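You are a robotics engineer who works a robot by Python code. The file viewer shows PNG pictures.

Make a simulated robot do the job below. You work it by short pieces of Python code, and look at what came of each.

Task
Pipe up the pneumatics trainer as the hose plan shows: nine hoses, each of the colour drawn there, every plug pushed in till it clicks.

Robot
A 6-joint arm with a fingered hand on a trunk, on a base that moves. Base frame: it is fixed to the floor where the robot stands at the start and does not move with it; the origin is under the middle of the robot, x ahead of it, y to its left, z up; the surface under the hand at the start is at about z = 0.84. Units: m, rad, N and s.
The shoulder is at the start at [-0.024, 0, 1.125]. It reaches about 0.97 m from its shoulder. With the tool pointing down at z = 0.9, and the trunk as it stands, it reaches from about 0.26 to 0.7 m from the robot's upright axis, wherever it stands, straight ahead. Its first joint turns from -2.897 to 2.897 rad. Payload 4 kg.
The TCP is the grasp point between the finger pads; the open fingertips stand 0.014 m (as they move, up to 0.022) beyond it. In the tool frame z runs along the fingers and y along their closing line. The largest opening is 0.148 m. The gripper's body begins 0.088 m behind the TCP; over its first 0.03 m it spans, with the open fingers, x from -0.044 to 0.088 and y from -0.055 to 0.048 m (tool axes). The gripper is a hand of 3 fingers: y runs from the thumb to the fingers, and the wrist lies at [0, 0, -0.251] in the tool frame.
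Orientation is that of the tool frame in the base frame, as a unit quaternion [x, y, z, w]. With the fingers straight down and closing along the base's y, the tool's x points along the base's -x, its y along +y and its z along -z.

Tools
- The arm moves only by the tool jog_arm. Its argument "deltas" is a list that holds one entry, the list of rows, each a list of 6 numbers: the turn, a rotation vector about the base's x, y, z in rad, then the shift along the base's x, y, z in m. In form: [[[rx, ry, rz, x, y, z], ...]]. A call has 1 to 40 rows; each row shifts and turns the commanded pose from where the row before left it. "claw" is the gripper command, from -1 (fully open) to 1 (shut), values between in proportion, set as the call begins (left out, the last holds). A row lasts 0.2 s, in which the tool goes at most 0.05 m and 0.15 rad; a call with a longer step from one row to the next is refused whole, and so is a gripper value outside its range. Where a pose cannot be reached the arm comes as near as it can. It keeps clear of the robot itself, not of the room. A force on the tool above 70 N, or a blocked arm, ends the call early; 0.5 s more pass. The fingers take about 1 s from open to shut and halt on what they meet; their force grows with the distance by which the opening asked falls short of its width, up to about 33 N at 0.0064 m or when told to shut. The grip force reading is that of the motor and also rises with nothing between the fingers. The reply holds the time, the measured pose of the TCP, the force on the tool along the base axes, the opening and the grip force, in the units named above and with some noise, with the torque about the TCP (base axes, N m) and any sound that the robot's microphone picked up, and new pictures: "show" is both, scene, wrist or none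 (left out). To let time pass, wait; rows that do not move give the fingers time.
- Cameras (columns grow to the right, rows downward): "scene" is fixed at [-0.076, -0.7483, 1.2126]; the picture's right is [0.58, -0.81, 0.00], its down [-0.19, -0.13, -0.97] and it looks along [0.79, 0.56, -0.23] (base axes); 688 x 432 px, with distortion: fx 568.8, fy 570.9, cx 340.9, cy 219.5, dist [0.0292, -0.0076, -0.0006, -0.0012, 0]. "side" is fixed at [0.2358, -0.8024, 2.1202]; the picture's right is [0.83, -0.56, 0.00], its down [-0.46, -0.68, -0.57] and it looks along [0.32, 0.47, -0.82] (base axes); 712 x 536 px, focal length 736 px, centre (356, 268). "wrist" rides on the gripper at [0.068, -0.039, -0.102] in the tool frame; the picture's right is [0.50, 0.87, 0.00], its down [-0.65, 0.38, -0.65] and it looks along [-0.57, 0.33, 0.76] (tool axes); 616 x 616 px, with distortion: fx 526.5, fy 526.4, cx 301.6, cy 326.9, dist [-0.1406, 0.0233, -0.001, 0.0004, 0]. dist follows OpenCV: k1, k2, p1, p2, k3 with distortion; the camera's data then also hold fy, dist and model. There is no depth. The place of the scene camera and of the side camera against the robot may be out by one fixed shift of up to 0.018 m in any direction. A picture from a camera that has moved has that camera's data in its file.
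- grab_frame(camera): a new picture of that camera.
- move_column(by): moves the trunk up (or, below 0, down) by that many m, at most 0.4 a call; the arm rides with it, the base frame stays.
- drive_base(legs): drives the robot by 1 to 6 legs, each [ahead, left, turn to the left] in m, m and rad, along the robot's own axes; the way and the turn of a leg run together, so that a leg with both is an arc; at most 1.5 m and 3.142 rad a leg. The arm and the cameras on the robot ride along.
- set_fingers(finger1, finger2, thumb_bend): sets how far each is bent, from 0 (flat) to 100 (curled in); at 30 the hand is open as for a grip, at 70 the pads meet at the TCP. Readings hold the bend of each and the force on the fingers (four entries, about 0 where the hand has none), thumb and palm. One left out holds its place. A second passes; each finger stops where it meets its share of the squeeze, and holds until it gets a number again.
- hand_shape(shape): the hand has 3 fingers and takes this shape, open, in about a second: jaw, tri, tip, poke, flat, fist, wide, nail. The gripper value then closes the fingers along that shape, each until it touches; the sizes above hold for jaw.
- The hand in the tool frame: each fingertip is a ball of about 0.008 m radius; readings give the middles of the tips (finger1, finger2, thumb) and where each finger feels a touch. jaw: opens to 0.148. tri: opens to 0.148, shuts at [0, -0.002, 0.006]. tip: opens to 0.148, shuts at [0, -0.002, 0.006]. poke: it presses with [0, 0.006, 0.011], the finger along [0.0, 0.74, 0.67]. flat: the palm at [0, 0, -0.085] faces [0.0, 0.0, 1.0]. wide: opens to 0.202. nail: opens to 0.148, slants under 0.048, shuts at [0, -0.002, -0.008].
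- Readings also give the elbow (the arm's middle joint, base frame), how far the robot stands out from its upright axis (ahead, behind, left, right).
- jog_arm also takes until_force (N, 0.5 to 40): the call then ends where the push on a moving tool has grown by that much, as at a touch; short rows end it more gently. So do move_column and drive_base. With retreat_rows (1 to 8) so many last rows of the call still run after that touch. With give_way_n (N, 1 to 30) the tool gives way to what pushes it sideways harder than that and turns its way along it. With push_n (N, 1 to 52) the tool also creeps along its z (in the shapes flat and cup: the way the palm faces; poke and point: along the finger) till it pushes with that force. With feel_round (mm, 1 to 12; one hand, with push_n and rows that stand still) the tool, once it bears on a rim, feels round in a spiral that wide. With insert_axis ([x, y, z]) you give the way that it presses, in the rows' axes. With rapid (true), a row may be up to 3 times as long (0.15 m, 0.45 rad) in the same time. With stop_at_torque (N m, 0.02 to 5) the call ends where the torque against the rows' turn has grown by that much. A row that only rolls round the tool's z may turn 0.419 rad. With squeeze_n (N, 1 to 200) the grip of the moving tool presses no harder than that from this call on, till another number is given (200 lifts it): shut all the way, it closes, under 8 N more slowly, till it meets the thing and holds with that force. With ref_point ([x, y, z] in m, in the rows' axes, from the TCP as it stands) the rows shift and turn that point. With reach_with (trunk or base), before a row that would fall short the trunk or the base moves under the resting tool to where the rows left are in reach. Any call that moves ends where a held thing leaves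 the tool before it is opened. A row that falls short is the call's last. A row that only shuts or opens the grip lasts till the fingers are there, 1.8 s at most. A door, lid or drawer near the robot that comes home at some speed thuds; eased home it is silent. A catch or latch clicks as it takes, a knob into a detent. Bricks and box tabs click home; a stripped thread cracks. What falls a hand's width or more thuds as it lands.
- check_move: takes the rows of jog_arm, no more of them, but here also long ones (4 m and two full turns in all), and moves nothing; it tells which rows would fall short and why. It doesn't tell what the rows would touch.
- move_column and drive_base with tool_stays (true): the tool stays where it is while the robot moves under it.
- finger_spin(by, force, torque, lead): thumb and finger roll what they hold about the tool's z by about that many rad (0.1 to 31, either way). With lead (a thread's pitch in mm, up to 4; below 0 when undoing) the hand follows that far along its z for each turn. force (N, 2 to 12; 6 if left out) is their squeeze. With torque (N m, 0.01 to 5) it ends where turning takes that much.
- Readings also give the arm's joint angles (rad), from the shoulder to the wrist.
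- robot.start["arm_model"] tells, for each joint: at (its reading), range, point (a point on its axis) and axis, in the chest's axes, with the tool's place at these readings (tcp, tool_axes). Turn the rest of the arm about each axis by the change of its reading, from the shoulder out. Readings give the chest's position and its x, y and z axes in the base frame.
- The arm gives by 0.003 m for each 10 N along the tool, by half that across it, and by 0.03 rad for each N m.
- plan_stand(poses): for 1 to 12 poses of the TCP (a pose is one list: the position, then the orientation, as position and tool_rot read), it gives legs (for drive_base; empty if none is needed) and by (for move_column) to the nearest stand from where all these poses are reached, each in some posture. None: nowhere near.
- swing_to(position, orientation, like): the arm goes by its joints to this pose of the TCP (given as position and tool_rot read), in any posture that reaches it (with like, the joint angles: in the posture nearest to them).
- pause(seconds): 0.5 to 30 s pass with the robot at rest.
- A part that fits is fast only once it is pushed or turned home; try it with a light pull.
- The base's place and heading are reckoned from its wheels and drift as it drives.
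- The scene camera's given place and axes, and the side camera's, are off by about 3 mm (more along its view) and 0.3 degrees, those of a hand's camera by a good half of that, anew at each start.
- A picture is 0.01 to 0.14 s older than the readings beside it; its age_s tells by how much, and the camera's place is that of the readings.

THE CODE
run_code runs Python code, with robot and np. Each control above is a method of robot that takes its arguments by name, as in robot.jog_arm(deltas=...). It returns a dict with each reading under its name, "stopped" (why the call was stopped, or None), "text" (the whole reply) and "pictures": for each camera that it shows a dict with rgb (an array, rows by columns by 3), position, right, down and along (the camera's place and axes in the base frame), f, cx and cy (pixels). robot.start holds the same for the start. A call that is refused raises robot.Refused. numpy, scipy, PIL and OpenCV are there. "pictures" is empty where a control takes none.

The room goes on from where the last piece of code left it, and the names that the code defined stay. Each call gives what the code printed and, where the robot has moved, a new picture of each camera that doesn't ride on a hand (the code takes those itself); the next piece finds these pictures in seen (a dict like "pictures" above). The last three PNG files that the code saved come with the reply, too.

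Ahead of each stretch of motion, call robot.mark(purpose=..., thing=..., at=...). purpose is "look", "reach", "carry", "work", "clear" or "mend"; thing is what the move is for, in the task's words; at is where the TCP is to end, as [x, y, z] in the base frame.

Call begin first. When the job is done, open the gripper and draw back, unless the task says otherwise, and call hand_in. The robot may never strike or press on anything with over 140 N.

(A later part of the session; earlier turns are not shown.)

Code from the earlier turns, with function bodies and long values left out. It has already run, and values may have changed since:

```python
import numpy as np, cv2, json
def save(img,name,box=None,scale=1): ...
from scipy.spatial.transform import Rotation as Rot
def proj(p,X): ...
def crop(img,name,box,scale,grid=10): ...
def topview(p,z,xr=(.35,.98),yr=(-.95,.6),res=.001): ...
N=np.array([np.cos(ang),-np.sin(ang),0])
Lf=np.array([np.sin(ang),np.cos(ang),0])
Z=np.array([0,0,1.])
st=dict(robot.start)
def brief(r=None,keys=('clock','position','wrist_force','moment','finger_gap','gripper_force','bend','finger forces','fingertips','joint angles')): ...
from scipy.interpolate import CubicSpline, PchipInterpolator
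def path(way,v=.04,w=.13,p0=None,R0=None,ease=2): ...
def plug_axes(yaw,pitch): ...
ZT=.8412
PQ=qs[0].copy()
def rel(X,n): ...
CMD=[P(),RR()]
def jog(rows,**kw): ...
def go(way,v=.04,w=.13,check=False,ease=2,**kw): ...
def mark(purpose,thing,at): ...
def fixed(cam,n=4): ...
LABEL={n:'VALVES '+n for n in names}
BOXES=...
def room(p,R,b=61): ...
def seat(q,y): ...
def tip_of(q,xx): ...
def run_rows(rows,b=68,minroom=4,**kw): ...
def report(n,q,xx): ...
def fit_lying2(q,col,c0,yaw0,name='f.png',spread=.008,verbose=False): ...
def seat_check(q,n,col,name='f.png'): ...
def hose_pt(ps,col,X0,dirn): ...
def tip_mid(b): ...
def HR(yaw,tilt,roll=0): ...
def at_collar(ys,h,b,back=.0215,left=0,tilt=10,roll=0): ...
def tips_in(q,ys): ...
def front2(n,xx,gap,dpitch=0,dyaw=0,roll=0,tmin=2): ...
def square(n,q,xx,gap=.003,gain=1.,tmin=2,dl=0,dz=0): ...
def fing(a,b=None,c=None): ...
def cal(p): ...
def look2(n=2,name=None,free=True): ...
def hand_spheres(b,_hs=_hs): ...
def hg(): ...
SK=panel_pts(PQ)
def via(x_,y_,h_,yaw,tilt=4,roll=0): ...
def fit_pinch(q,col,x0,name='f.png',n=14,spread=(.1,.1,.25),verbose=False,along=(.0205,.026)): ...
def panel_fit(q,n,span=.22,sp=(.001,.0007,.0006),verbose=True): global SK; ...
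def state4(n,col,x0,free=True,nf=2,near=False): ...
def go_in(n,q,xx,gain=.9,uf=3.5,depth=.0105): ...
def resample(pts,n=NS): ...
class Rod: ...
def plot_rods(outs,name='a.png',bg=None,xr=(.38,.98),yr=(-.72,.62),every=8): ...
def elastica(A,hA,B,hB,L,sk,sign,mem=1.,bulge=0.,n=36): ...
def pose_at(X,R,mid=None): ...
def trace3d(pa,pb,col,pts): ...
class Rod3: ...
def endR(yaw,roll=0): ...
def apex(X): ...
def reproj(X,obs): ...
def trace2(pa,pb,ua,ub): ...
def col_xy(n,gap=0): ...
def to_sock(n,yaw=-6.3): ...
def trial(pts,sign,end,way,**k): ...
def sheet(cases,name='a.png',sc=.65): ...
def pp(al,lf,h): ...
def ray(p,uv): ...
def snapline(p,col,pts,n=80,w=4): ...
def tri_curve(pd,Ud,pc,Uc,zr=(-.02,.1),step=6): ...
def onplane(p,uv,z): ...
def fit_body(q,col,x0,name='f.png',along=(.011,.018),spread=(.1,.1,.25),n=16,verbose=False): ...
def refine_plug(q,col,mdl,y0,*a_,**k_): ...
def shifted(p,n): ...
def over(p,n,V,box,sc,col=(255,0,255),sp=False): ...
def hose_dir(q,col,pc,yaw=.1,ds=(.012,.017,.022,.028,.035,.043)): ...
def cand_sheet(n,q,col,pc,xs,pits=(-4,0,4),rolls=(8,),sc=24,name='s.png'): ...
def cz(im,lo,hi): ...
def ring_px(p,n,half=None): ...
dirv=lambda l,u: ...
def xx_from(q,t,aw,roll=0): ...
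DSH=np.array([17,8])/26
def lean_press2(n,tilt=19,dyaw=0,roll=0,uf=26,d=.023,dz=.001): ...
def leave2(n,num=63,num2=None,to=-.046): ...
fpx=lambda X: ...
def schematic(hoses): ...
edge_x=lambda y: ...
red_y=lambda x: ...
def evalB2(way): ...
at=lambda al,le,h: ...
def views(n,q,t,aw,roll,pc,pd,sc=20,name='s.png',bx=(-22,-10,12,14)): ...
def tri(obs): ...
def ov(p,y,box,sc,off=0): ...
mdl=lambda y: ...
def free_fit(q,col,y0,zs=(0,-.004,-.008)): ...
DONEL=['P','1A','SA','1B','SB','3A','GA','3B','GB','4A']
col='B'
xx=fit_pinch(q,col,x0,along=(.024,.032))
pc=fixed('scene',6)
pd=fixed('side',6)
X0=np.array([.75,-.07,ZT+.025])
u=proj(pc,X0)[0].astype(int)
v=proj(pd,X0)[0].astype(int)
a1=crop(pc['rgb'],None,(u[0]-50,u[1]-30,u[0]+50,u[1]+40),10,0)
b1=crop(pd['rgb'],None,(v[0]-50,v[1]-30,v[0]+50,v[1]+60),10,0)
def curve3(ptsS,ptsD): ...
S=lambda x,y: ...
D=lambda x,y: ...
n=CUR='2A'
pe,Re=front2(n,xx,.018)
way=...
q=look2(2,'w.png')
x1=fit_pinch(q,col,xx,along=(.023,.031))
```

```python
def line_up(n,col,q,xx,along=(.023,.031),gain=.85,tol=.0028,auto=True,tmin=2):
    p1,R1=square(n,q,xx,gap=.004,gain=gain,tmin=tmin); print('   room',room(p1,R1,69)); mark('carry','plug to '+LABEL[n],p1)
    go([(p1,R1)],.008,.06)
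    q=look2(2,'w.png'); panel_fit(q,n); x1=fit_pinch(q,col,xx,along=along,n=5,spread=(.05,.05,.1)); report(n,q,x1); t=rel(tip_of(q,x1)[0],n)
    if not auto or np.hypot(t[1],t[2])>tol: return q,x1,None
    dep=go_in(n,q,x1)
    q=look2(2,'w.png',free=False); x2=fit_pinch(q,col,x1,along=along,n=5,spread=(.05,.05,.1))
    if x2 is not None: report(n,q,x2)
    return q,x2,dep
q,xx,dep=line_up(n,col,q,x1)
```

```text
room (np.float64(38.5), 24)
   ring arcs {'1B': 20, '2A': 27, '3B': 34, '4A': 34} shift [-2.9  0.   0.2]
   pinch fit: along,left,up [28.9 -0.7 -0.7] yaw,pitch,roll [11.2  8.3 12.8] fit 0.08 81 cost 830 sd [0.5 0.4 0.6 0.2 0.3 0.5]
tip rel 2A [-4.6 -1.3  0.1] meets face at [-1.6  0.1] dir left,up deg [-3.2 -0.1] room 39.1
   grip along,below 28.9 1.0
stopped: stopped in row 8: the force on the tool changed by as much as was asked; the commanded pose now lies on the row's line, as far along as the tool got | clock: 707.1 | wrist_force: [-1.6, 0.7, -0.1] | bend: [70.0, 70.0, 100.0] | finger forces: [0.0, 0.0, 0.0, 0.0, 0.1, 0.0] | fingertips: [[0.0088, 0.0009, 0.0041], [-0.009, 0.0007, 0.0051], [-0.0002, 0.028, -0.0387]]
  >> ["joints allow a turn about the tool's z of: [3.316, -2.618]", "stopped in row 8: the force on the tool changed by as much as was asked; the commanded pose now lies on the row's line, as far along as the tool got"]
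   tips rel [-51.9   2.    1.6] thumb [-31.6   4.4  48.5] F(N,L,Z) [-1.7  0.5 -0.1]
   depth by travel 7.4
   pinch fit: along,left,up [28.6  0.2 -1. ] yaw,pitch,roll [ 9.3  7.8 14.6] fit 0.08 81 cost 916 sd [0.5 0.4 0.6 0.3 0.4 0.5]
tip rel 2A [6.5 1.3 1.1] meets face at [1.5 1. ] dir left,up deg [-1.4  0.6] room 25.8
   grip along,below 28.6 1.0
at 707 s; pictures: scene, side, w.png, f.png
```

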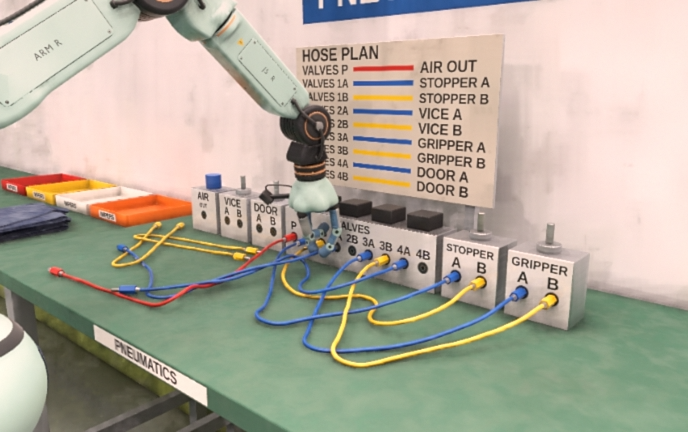

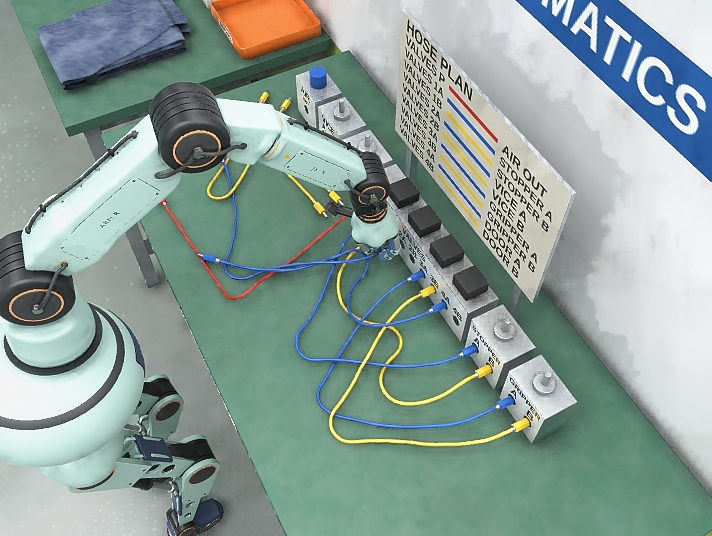

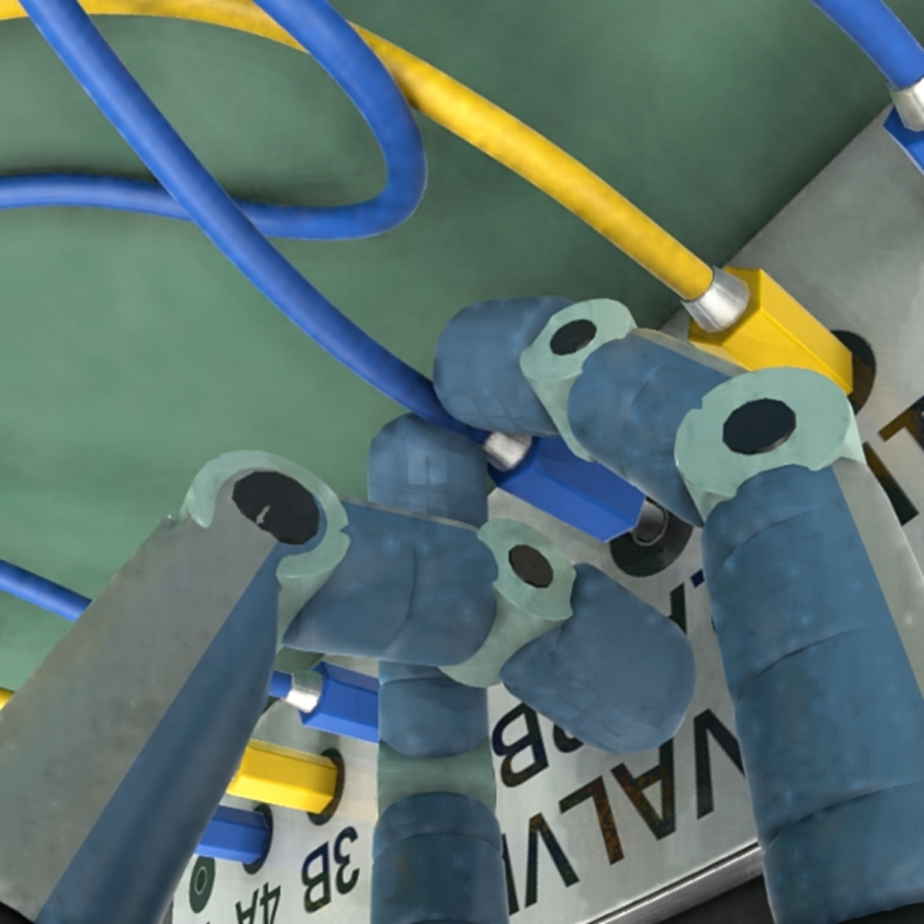

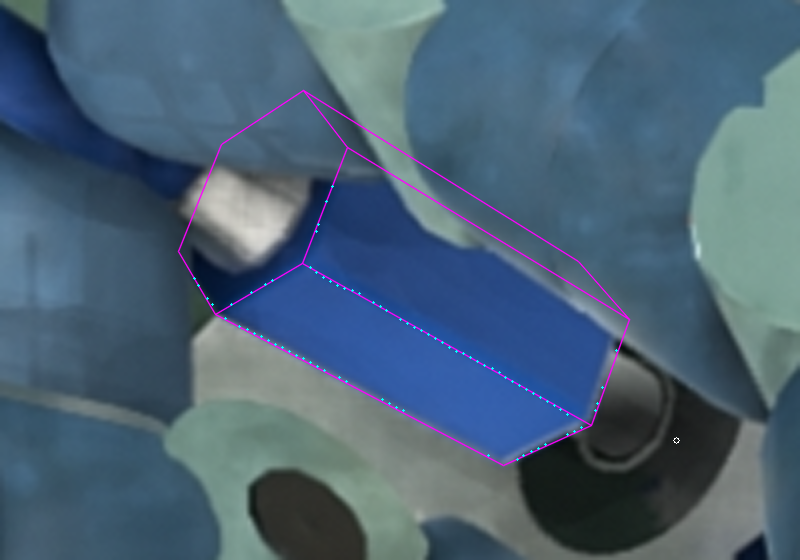

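```python
def finish(n,col,d=.027,dyaw=2,tilt=19,op=(63,None)):
    sn=lean_press2(n,tilt=tilt,dyaw=dyaw,d=d,dz=.0005); print('snap',sn)
    if not sn: return False,look2(2,'w.png',free=False)
    leave2(n,*op); q=look2(2,'w.png')
    try: seat_check(q,n,col)
    except Exception as e: print(e)
    DONEL.append(n); return True,q
ok,q=finish(n,col)
pc=fixed('scene',6); pd=fixed('side',6)
save(cv2.resize(pc['rgb'][195:350,30:450],None,fx=3.4,fy=3.4,interpolation=cv2.INTER_CUBIC),'s.png')
```

```text
room at end (np.float64(17.3), 24)
stopped: None | clock: 710.1 | wrist_force: [-13.6, 2.3, 0.4] | bend: [72.0, 72.0, 100.0] | finger forces: [0.0, 0.0, 0.0, 0.0, 0.0, 0.1] | fingertips: [[0.0088, -0.0056, 0.0026], [-0.0094, -0.0075, 0.0024], [-0.0002, 0.028, -0.0387]]
  >> ["joints allow a turn about the tool's z of: [3.316, -2.618]", 'heard: snap']
   tips rel [-37.5  -0.4   0.9] thumb [-17.8   0.4  50.9] F(N,L,Z) [-13.8   0.8   0.4]
snap True
   tips rel [-40.9  -0.2   3.2] thumb [-38.1   0.2  50.5] F(N,L,Z) [ 0.3 -0.3 -0.4]
[[0.0181, 0.0098, 0.0064], [-0.0179, 0.0097, 0.0059], [0.0003, 0.0277, -0.0378]]
2A ring pts 34 shift [1.5 0.6] DEPTH 16.17 [ 0.3  0.3 13.5] [-0.13  0.01] fit 0.09 76
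at 713 s; pictures: scene, side, w.png, f.png, s.png
```

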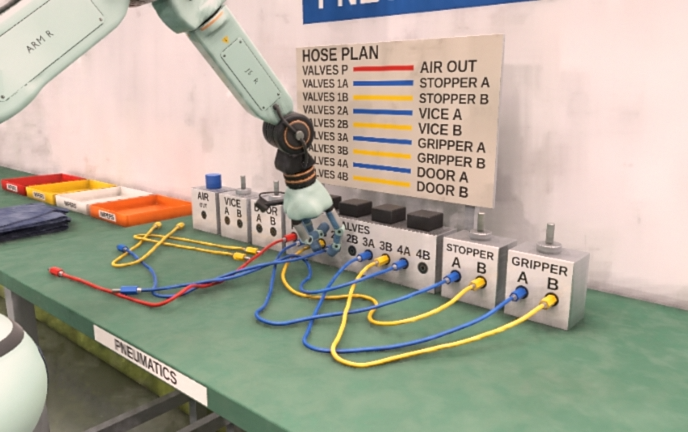

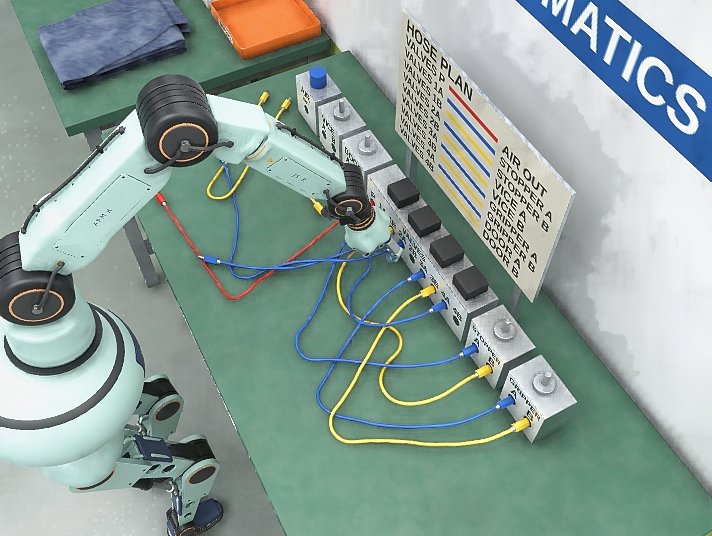

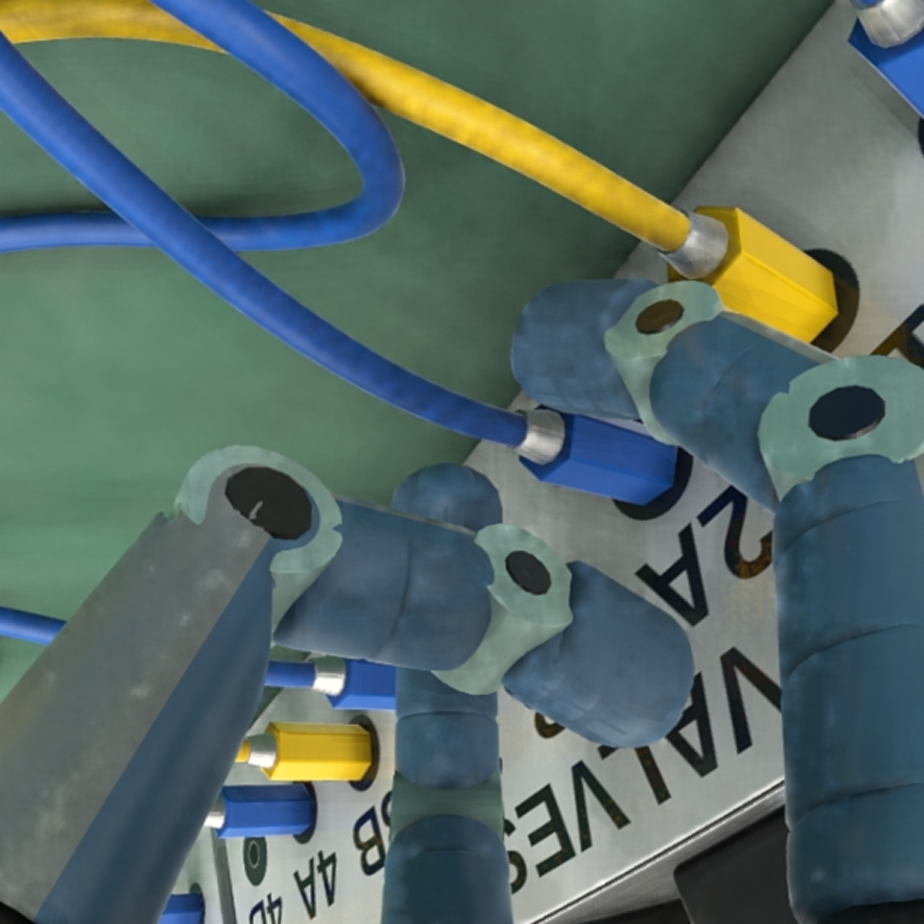

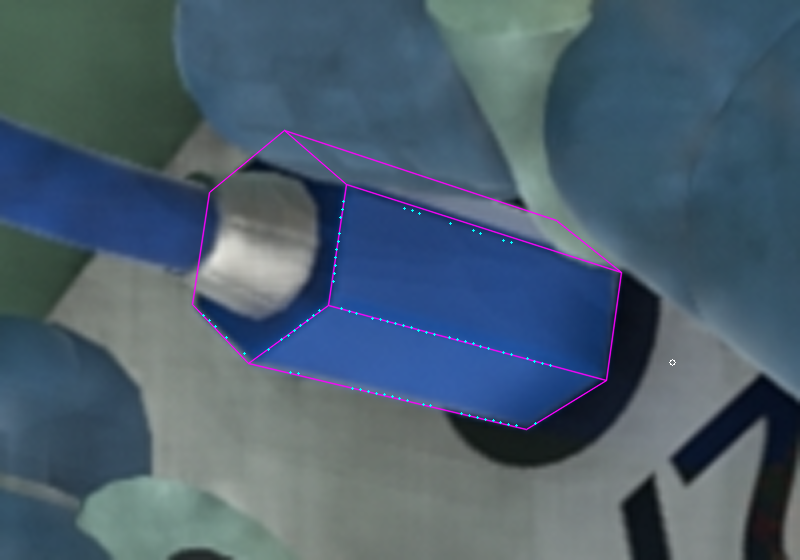

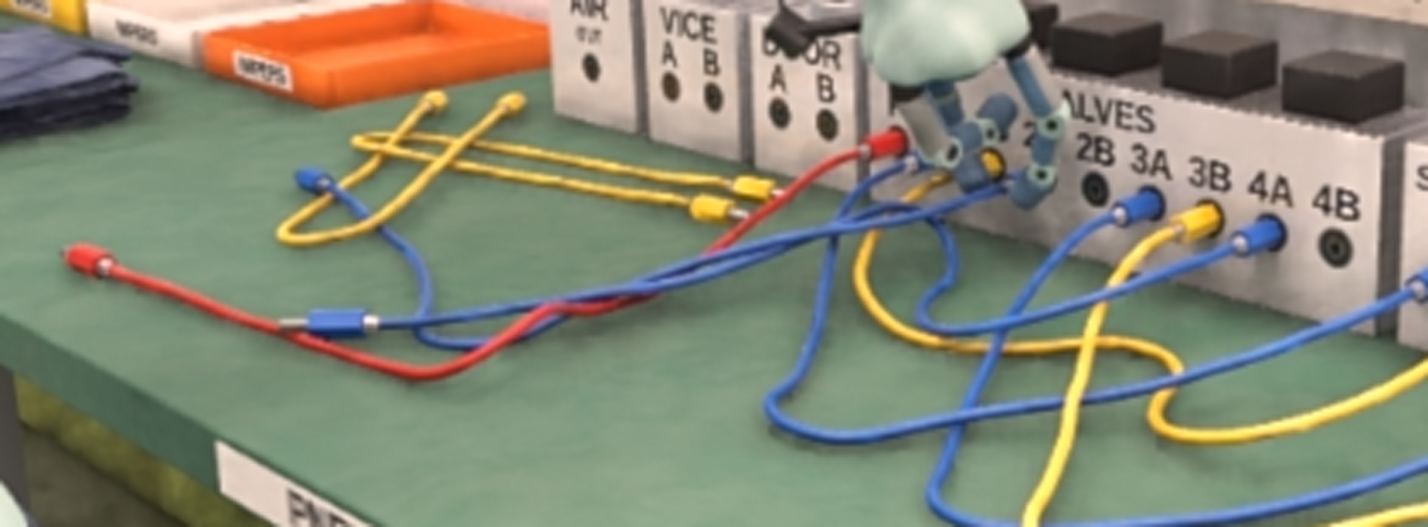

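```python
for nm,c_ in (('Y1b',(.882,.447)),('Y1a',(.852,.497))):
    X0=np.array([*c_,ZT+.007]); v=proj(pd,X0)[0].astype(int); print(nm,v)
save(topview(pd,ZT+.007,xr=(.74,.98),yr=(.28,.58),res=.0003),'t.png')
print(BOXES[:8])
ys=np.r_[.882,.447,ZT+.0075,np.radians(31),0,0]
for dy in (0,10,20):
  for tl in (3,10,18):
    for ro in (0,-8):
        g,Rg=at_collar(ys+[0,0,0,np.radians(dy),0,0],.0086,63,back=.018,tilt=tl,roll=ro)
        rv=Rot.from_matrix(Rg@CMD[1].T).as_rotvec(); t_=robot.check_move(deltas=[[[0,0,0,-.05,0,.08],[*rv,*(g-CMD[0]-[-.05,0,.0])],[0,0,0,0,0,-.08]]])['text'].split('\n')[0] if ro==0 and dy==0 else ''
        print(dy,tl,ro,room(g,Rg,63),t_[:200])
```

```text
Y1b [284 102]
Y1a [263  96]
[(0, 0.07, -0.364, 0.028, 0.952), (0.012, 0.058, -0.33, 0, 0.972), (0.097, 0.105, -0.42, 0.09, 1.29), (0, 0.07, 0.28, 0.384, 0.952), (0, 0.07, 0.16, 0.264, 0.952), (0, 0.07, 0.04, 0.144, 0.952), (0, 0.07, -0.48, -0.376, 0.952), (0, 0.07, -0.6000000000000001, -0.49600000000000005, 0.952)]
0 3 0 (np.float64(-8.3), 19) would fall short: row 2, 3 (row 2: the arm is stretched; short by 0.041 m and 0.052 rad; no clear posture reaches the last pose from here; it does with the base 0.1 m ahead and 0.0 to the left; it doe
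0 3 -8 (np.float64(-3.8), 19) 
0 10 0 (np.float64(-3.4), 19) every row is in reach
0 10 -8 (np.float64(1.2), 19) 
0 18 0 (np.float64(2.3), 19) every row is in reach
0 18 -8 (np.float64(6.9), 19) 
10 3 0 (np.float64(-11.8), 19) 
10 3 -8 (np.float64(-9.2), 19) 
10 10 0 (np.float64(-10.4), 19) 
10 10 -8 (np.float64(-4.9), 19) 
10 18 0 (np.float64(-5.5), 19) 
10 18 -8 (np.float64(0.0), 19) 
20 3 0 (np.float64(-11.9), 22) 
20 3 -8 (np.float64(-7.6), 19) 
20 10 0 (np.float64(-11.8), 19) 
20 10 -8 (np.float64(-10.4), 19) 
20 18 0 (np.float64(-11.8), 19) 
20 18 -8 (np.float64(-6.5), 19)
at 713 s; pictures: scene, side, t.png
```

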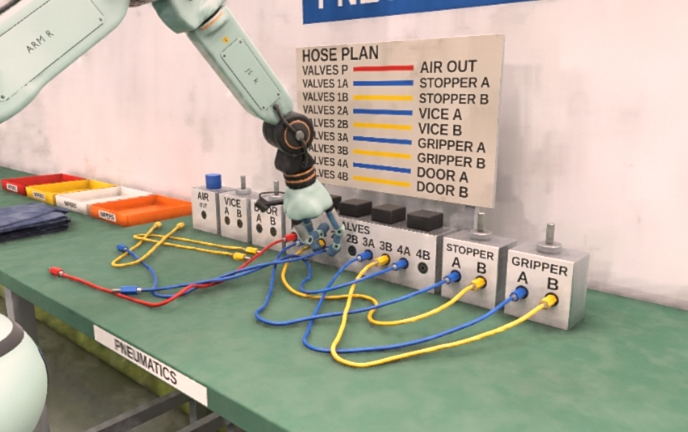

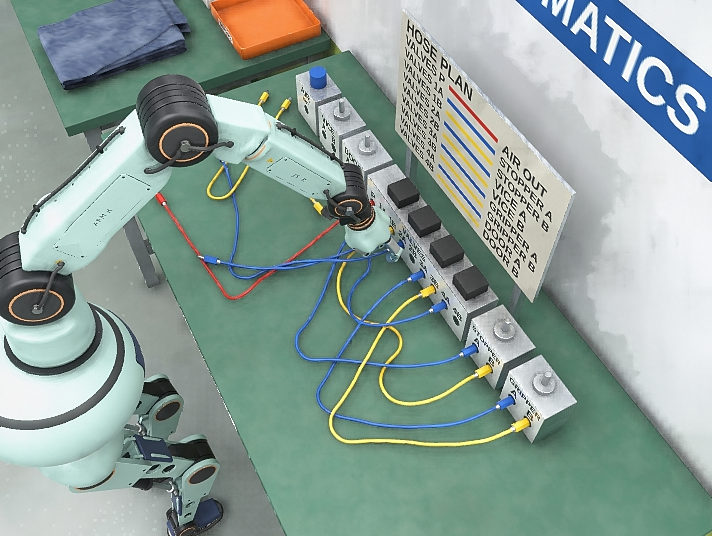

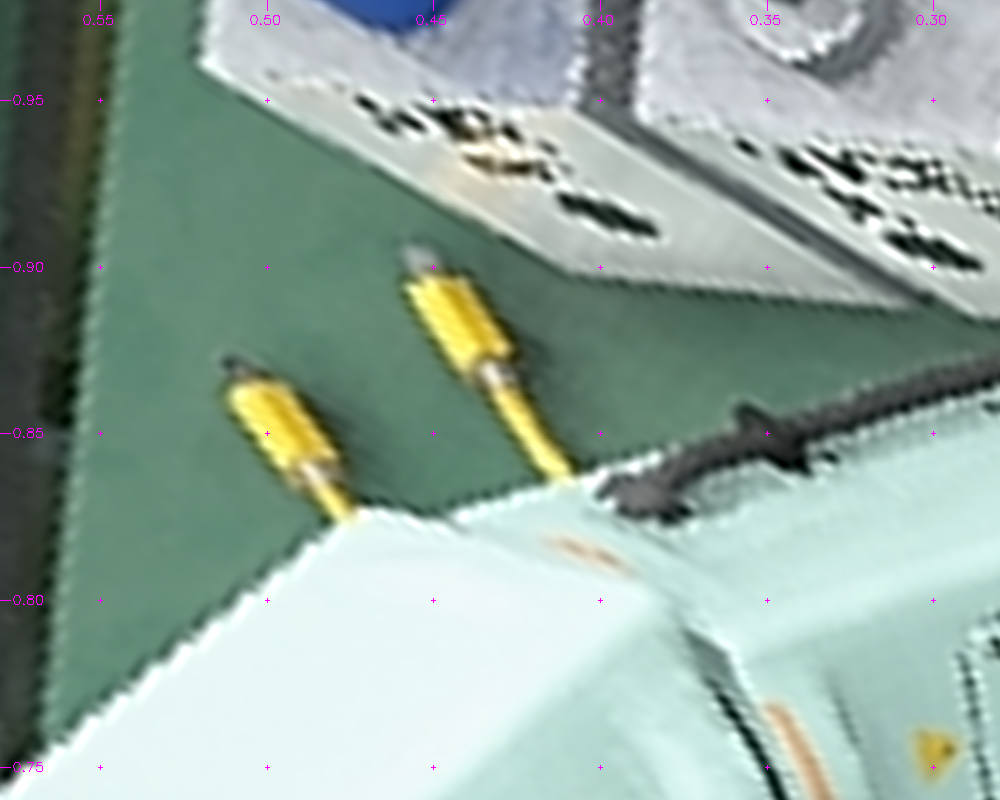

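```python
ys=np.r_[.884,.443,ZT+.0075,np.radians(31),0,0]
def reach(g,Rg):
    rv=Rot.from_matrix(Rg@CMD[1].T).as_rotvec(); return robot.check_move(deltas=[[[0,0,0,-.05,0,.08],[*rv,*(g-CMD[0]-[-.05,0,.0])],[0,0,0,0,0,-.08]]])['text'].split('\n')[0][:110]
def pinch_pose(ys,h,b,back,dy=0,tilt=3,roll=0,left=0):
    a,b_,_=plug_axes(ys[3],0); R=HR(np.degrees(ys[3])+dy,tilt,roll)
    return np.r_[ys[:2],ZT+h]-a*back+b_*left-R@tip_mid(b),R
for bk in (.024,.030,.036):
  for dy in (0,-8):
    for tl in (5,8,11):
        g,Rg=pinch_pose(ys,.0086,64,bk,dy,tl); print(bk,dy,tl,room(g,Rg,64),room(g+Z*.03,Rg,64),reach(g,Rg) if dy==0 else '')
print(hand_spheres(64)[[19,22,24]], {k:st[k] for k in st if 'chest' in k or 'stand' in k or 'base' in k})
```

```text
0.024 0 5 (np.float64(-4.2), 19) (np.float64(-4.2), 19) would fall short: row 2, 3 (row 2: the arm is stretched; short by 0.024 m and 0.035 rad; no clear posture reac
0.024 0 8 (np.float64(-2.0), 19) (np.float64(-2.0), 19) would fall short: row 2, 3 (row 2: the arm is stretched; short by 0.006 m and 0.0 rad; no clear posture reache
0.024 0 11 (np.float64(0.1), 19) (np.float64(0.1), 19) every row is in reach
0.024 -8 5 (np.float64(-0.1), 19) (np.float64(-0.1), 19) 
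0.024 -8 8 (np.float64(2.2), 19) (np.float64(2.2), 19) 
0.024 -8 11 (np.float64(4.6), 19) (np.float64(4.6), 19) 
0.03 0 5 (np.float64(0.6), 19) (np.float64(0.6), 19) would fall short: row 2, 3 (row 2: the arm is stretched; short by 0.016 m and 0.017 rad; no clear posture reac
0.03 0 8 (np.float64(2.7), 19) (np.float64(2.7), 19) every row is in reach
0.03 0 11 (np.float64(4.8), 19) (np.float64(4.8), 19) every row is in reach
0.03 -8 5 (np.float64(4.7), 19) (np.float64(4.7), 19) 
0.03 -8 8 (np.float64(7.0), 19) (np.float64(7.0), 19) 
0.03 -8 11 (np.float64(9.3), 19) (np.float64(9.3), 19) 
0.036 0 5 (np.float64(5.4), 19) (np.float64(5.4), 19) would fall short: row 2, 3 (row 2: the arm is stretched; short by 0.009 m and 0.017 rad; no clear posture reac
0.036 0 8 (np.float64(7.5), 19) (np.float64(7.5), 19) every row is in reach
0.036 0 11 (np.float64(9.6), 19) (np.float64(9.6), 19) every row is in reach
0.036 -8 5 (np.float64(9.5), 19) (np.float64(9.5), 19) 
0.036 -8 8 (np.float64(11.8), 19) (np.float64(11.8), 19) 
0.036 -8 11 (np.float64(14.1), 19) (np.float64(14.1), 19) 
[[-0.0418  0.0241 -0.043   0.0118]
 [-0.0364  0.021  -0.079   0.0119]
 [ 0.      0.028  -0.039   0.009 ]] {'stands out': [0.607, 0.278, 0.357, 0.26], 'chest position': [0.1614, 0.0507, 1.1304], 'chest axes': [[0.9912, 0.0063, -0.1322], [-0.0063, 1.0, 0.0], [0.1322, 0.0008, 0.9912]]}
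at 713 s; pictures: scene, side
```

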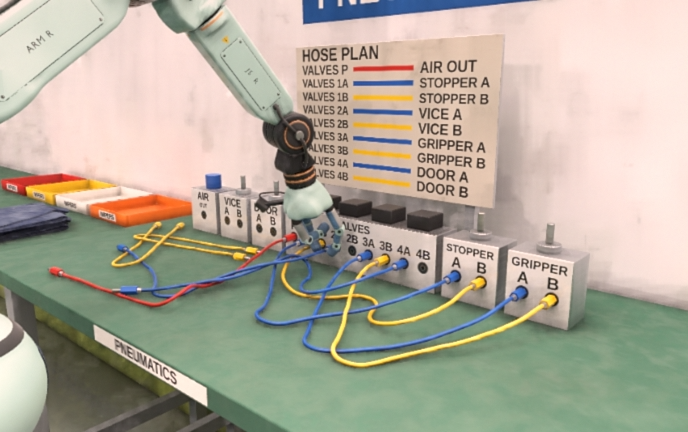

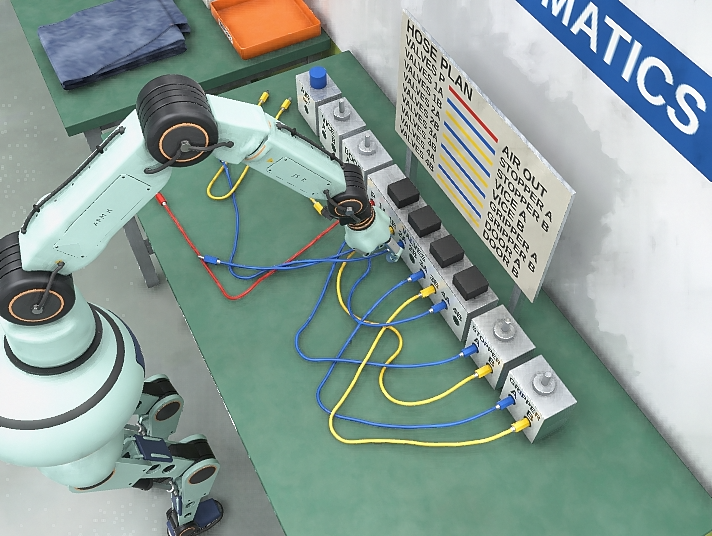

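```python
col='Y'; g,Rg=pinch_pose(ys,.040,63,.034,-7,10); mark('reach','yellow hose plug',g)
way=[(CMD[0]-N*.012+Z*.028,CMD[1]),(np.array([.755,-.01,.965]),HR(2,15)),(np.array([.775,.28,.955]),HR(17,11)),(g+Z*.018-np.array([.03,.02,0]),Rg),(g,Rg)]
r=run_rows(path(way,.045,.13,p0=CMD[0],R0=CMD[1]),b=63)
q=look2(3,'w.png'); y=fit_lying2(q,col,ys[:3],ys[3]); 
pc=fixed('scene',6); pd=fixed('side',6); save(topview(pd,ZT+.006,xr=(.42,.95),yr=(-.35,.6),res=.0007),'t.png')
```

```text
16 rows, least room 10.9 every row is in reach
stopped: None | clock: 716.2 | wrist_force: [0.7, -0.6, -0.4] | bend: [63.0, 63.0, 100.0] | finger forces: [0.0, 0.0, 0.0, 0.0, 0.1, 0.0] | fingertips: [[0.0181, 0.0098, 0.0064], [-0.0179, 0.0097, 0.0059], [0.0003, 0.0277, -0.0378]] | joint angles: [-0.52, 1.15, 0.0, 0.618, -0.099, 1.087, 0.14]
  >> ["joints allow a turn about the tool's z of: [2.793, -3.142]"]
no plug found
at 716 s; pictures: scene, side, w.png, f.png, t.png
```

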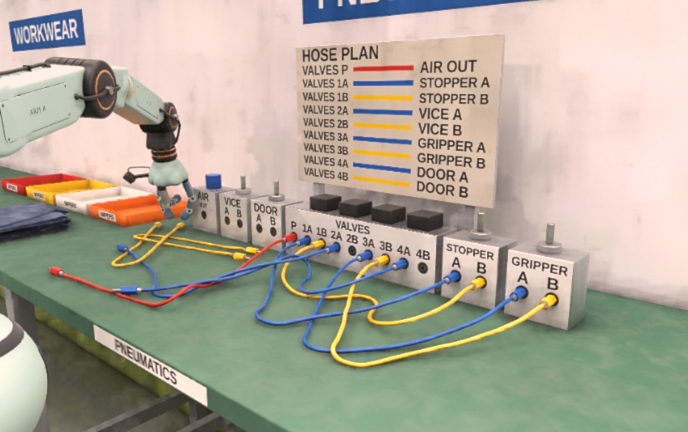

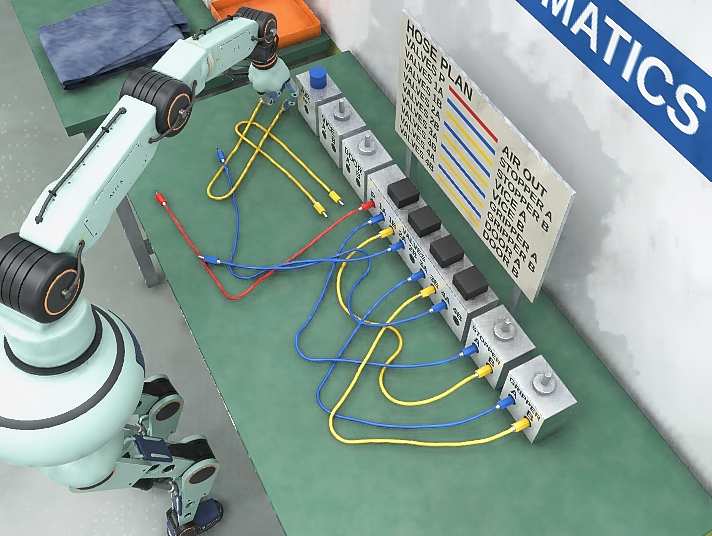

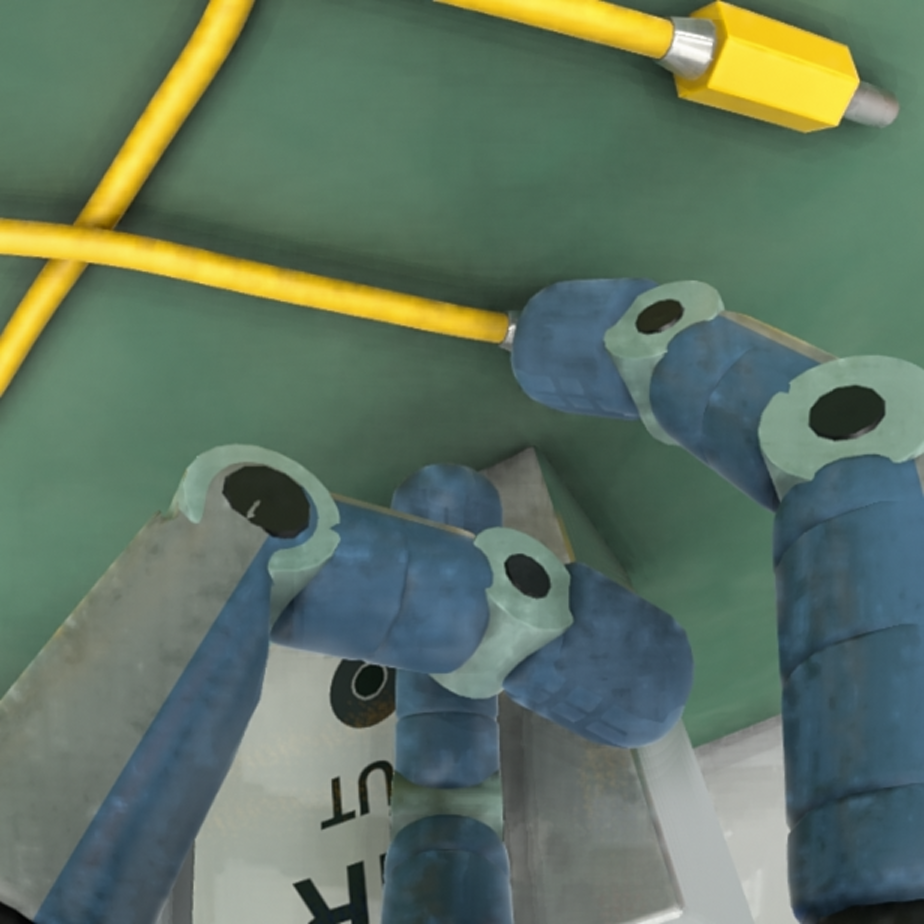

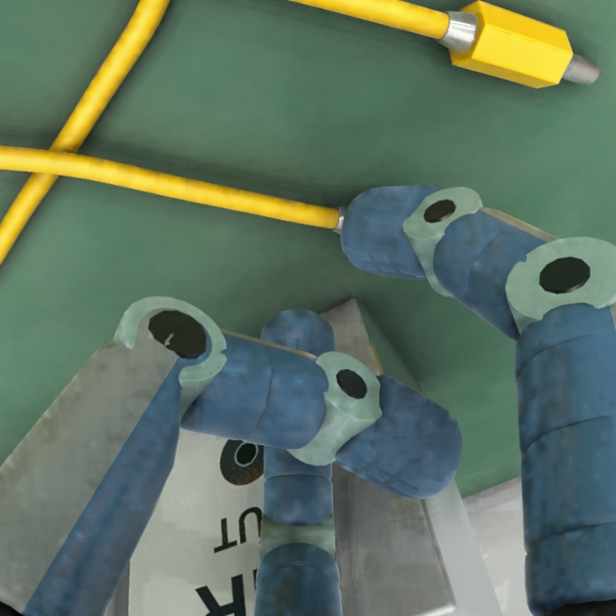

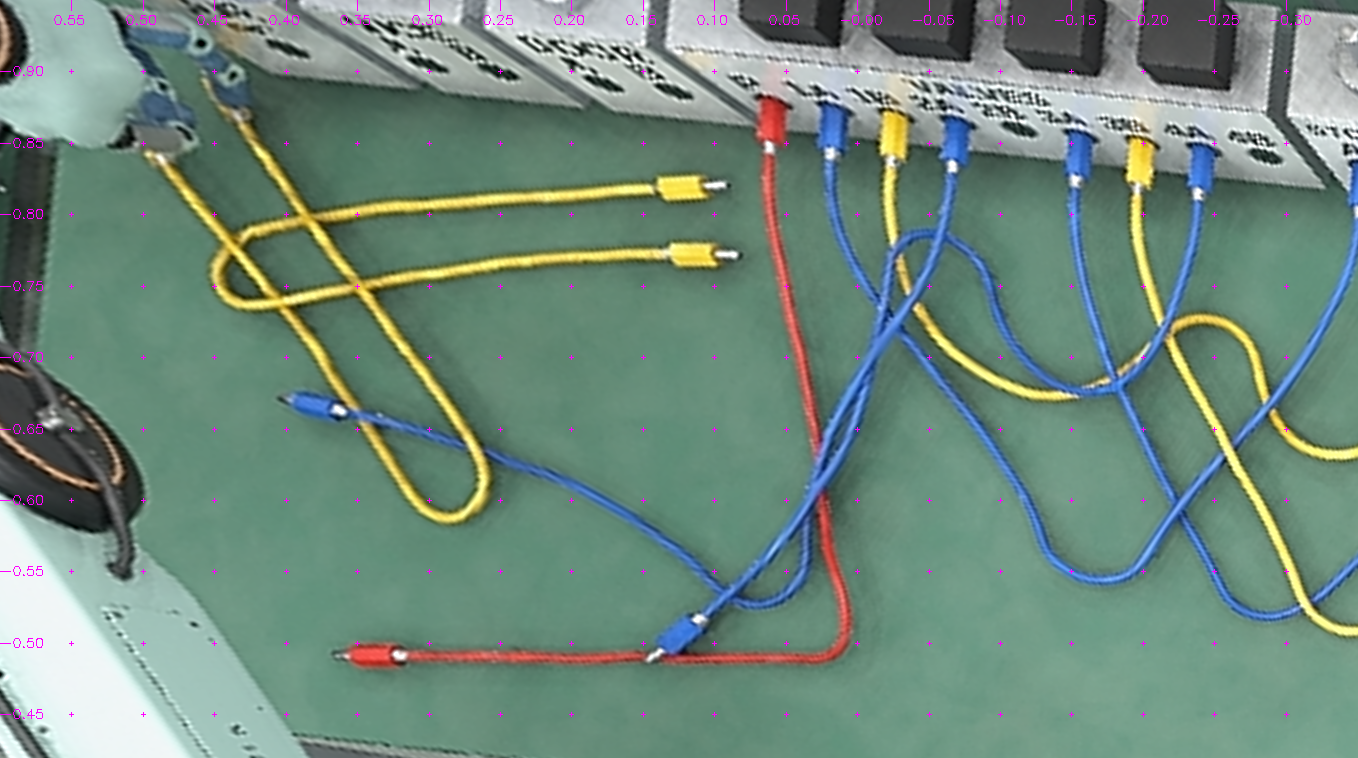

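```python
for uv,h in (((510,330),.0075),((400,310),.0075),((300,289),.008),((100,243),.0087),((533,447),0)):
    print(uv,onplane(q,np.array(uv)/1.5,ZT+h).round(4))
a_=plug_axes(ys[3],0)[0]
for d in (.026,.035,.05,.07): 
    X,e=hose_pt([q,pc],'Y',ys[:3]-a_*d,a_); print(d,X.round(4),round((X[2]-ZT)*1e3,1))
ya=fit_lying2(q,'Y',np.array([.852,.493,ZT+.0075]),ys[3]); ya=seat(q,ya)
print(PQ, PQ[:3]+Lf*.384, q['B']-CMD[0])
```

```text
(510, 330) [0.8622 0.4321 0.8487]
(400, 310) [0.8438 0.4185 0.8487]
(300, 289) [0.8275 0.4077 0.8492]
(100, 243) [0.7973 0.389  0.8499]
(533, 447) [0.9004 0.4161 0.8412]
0.026 [0.8612 0.4304 0.8472] 6.0
0.035 [0.8539 0.4252 0.8476] 6.4
0.05 [0.8415 0.4166 0.8476] 6.4
0.07 [0.8254 0.4046 0.8466] 5.4
plug [0.8458 0.4953 0.8491] height 7.9 yaw,pitch,roll [38.9 -4.  -1.9] fit 0.09 169 cost 849
   seated [0.8458 0.4953 0.8492] axis height 8.0
[0.8608 0.0342 0.8849 0.1105] [0.9031 0.4158 0.8849] [ 0.0008 -0.0002 -0.0002]
at 716 s; pictures: f.png
```

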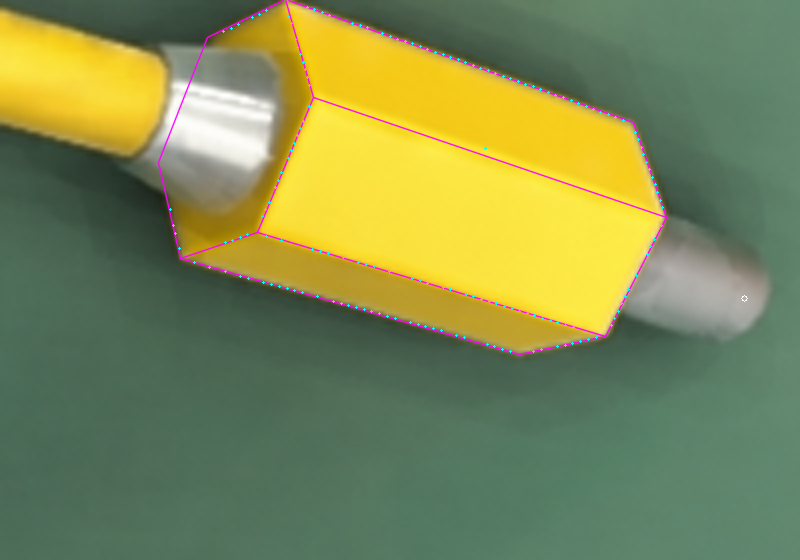

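```python
ys=np.r_[.880,.4452,ZT+.0078,np.radians(36.5),0,0]
g,Rg=pinch_pose(ys,.0088,63,.0295,-10,9); print(room(g,Rg,63)); off=(CMD[0]-q['B'])*.4; assert room(g,Rg,63)[0]>6.5
mark('reach','yellow hose plug',g)
go([(g+off+Z*.012,Rg),(g+off,Rg)],v=.005,w=.05,until_force=3,ease=1); brief(keys=('clock','wrist_force','finger forces','bend'))
q=look2(3,'w.png',free=False); y2=fit_lying2(q,col,ys[:3],ys[3],spread=.004); 
if y2 is not None: y2=seat(q,y2); tips_in(q,y2)
```

```text
(np.float64(7.5), 19)
stopped: None | clock: 718.3 | wrist_force: [-0.3, -0.1, 0.3] | finger forces: [0.6, 0.2, 0.0, 0.0, 0.1, 0.0] | bend: [63.0, 63.0, 100.0]
  >> ['touch: [[0.0188, 0.0044, 0.0156], -, -]', "joints allow a turn about the tool's z of: [2.793, -2.967]"]
plug [0.8783 0.4422 0.8477] height 6.5 yaw,pitch,roll [35.2 -1.   1.9] fit 0.06 99 cost 1032
   seated [0.8774 0.4424 0.8485] axis height 7.3
   tips (along,left,height) [[-24.0, 16.8, 8.8], [-29.7, -18.7, 9.4]]
at 718 s; pictures: scene, side, w.png, f.png
```

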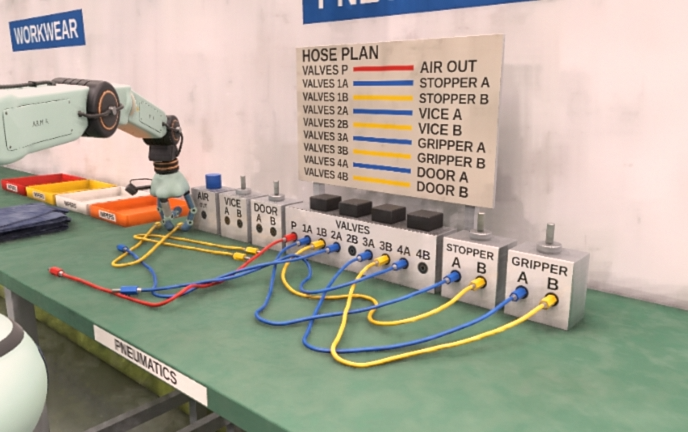

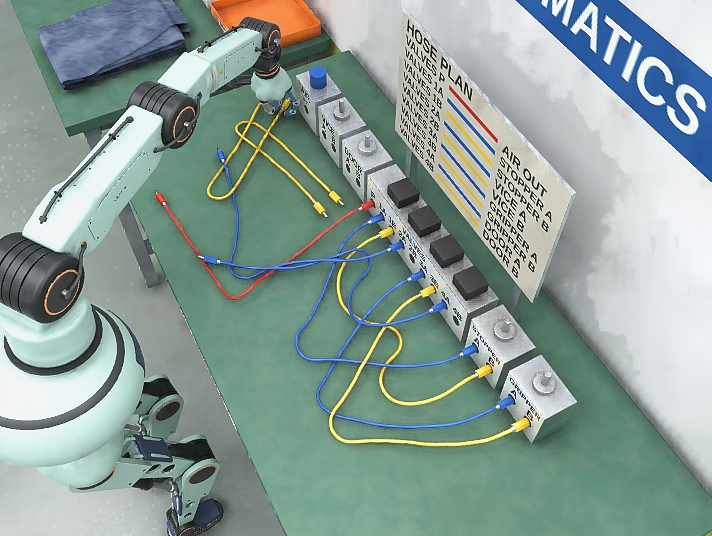

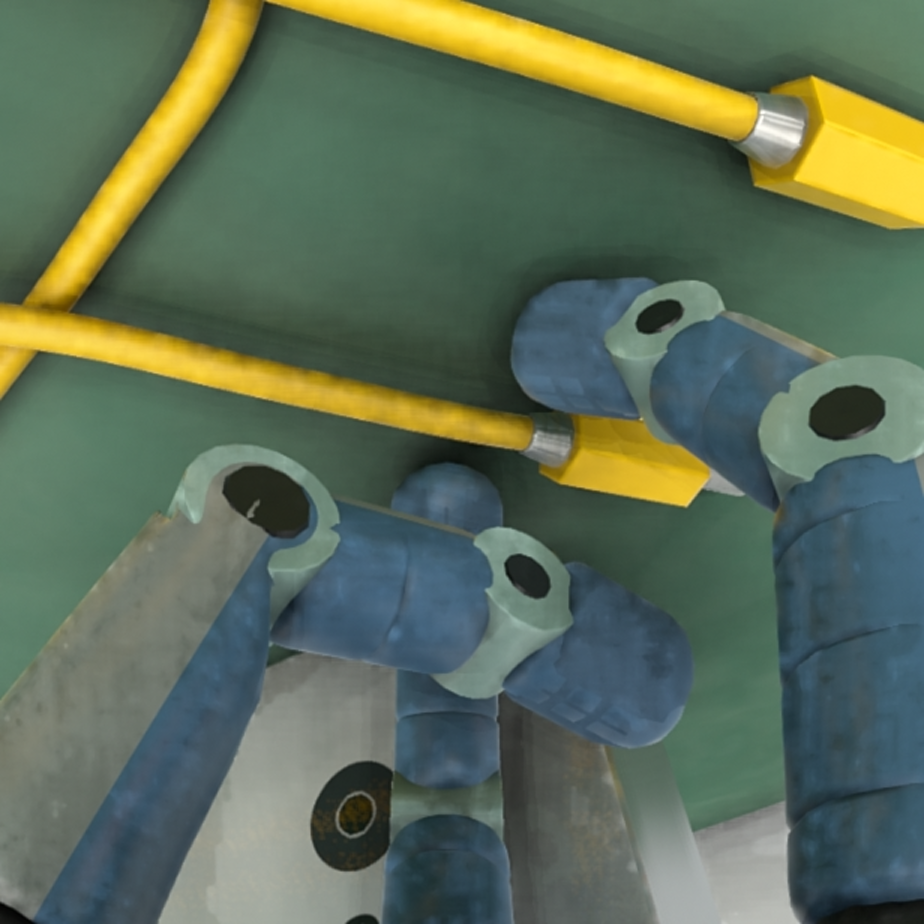

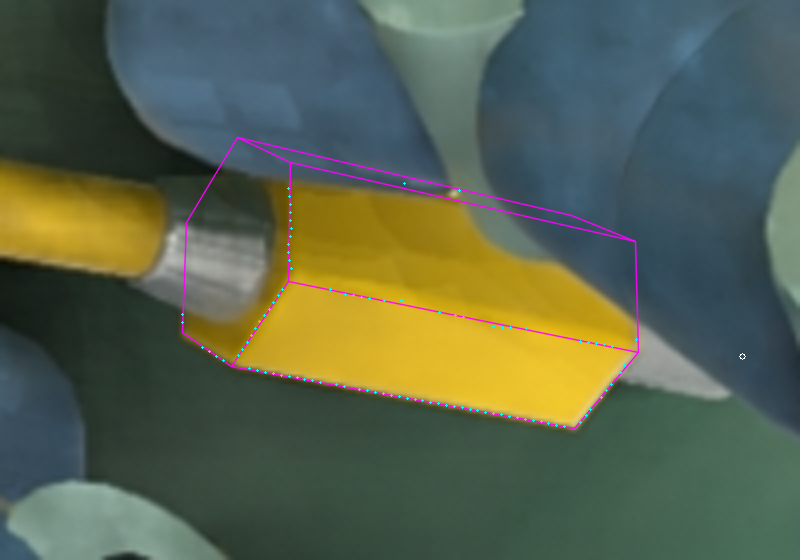

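```python
fing(72); print(st['fingertips'],hg(),st['finger forces'])
mark('carry','yellow plug to VALVES 4B',SK['4B']-N*.06); a_=plug_axes(y2[3],0)[0]
r=jog([[0,0,0,*(Z*d_-a_*e_)] for d_,e_ in ((.001,0),(.002,0),(.004,.0005),(.007,.001),(.009,.002),(.008,.002))]); brief(keys=('clock','wrist_force','bend','finger forces','fingertips')); print(hg())
q=look2(2,'w.png'); aw=plug_axes(y2[3]-.05,0)[0]; x0=xx_from(q,q['T']+q['Rt']@np.array(st['fingertips'])[:2].mean(0)+aw*.062,aw,0)
xx=fit_pinch(q,col,x0,along=(.027,.036))
```

```text
[[0.0074, 0.0028, 0.0062], [-0.0114, 0.0, 0.0059], [-0.0003, 0.0281, -0.0391]] 9.5 [2.5, 0.0, 0.0, 0.0, 0.0, 0.0]
stopped: None | clock: 721.2 | wrist_force: [0.7, 0.4, 0.0] | bend: [70.0, 69.0, 100.0] | finger forces: [0.1, 0.0, 0.1, 0.1, 0.0, 0.0] | fingertips: [[0.0057, 0.0009, 0.0057], [-0.0118, 0.0001, 0.0061], [-0.0003, 0.0281, -0.0391]]
  >> ["joints allow a turn about the tool's z of: [2.793, -2.967]"]
8.8
   pinch fit: along,left,up [29.   0.3 -0.2] yaw,pitch,roll [ 0.7 11.5 -5.3] fit 0.04 50 cost 879 sd [0.8 0.5 1.2 0.5 0.6 0.9]
at 721 s; pictures: scene, side, w.png, f.png
```

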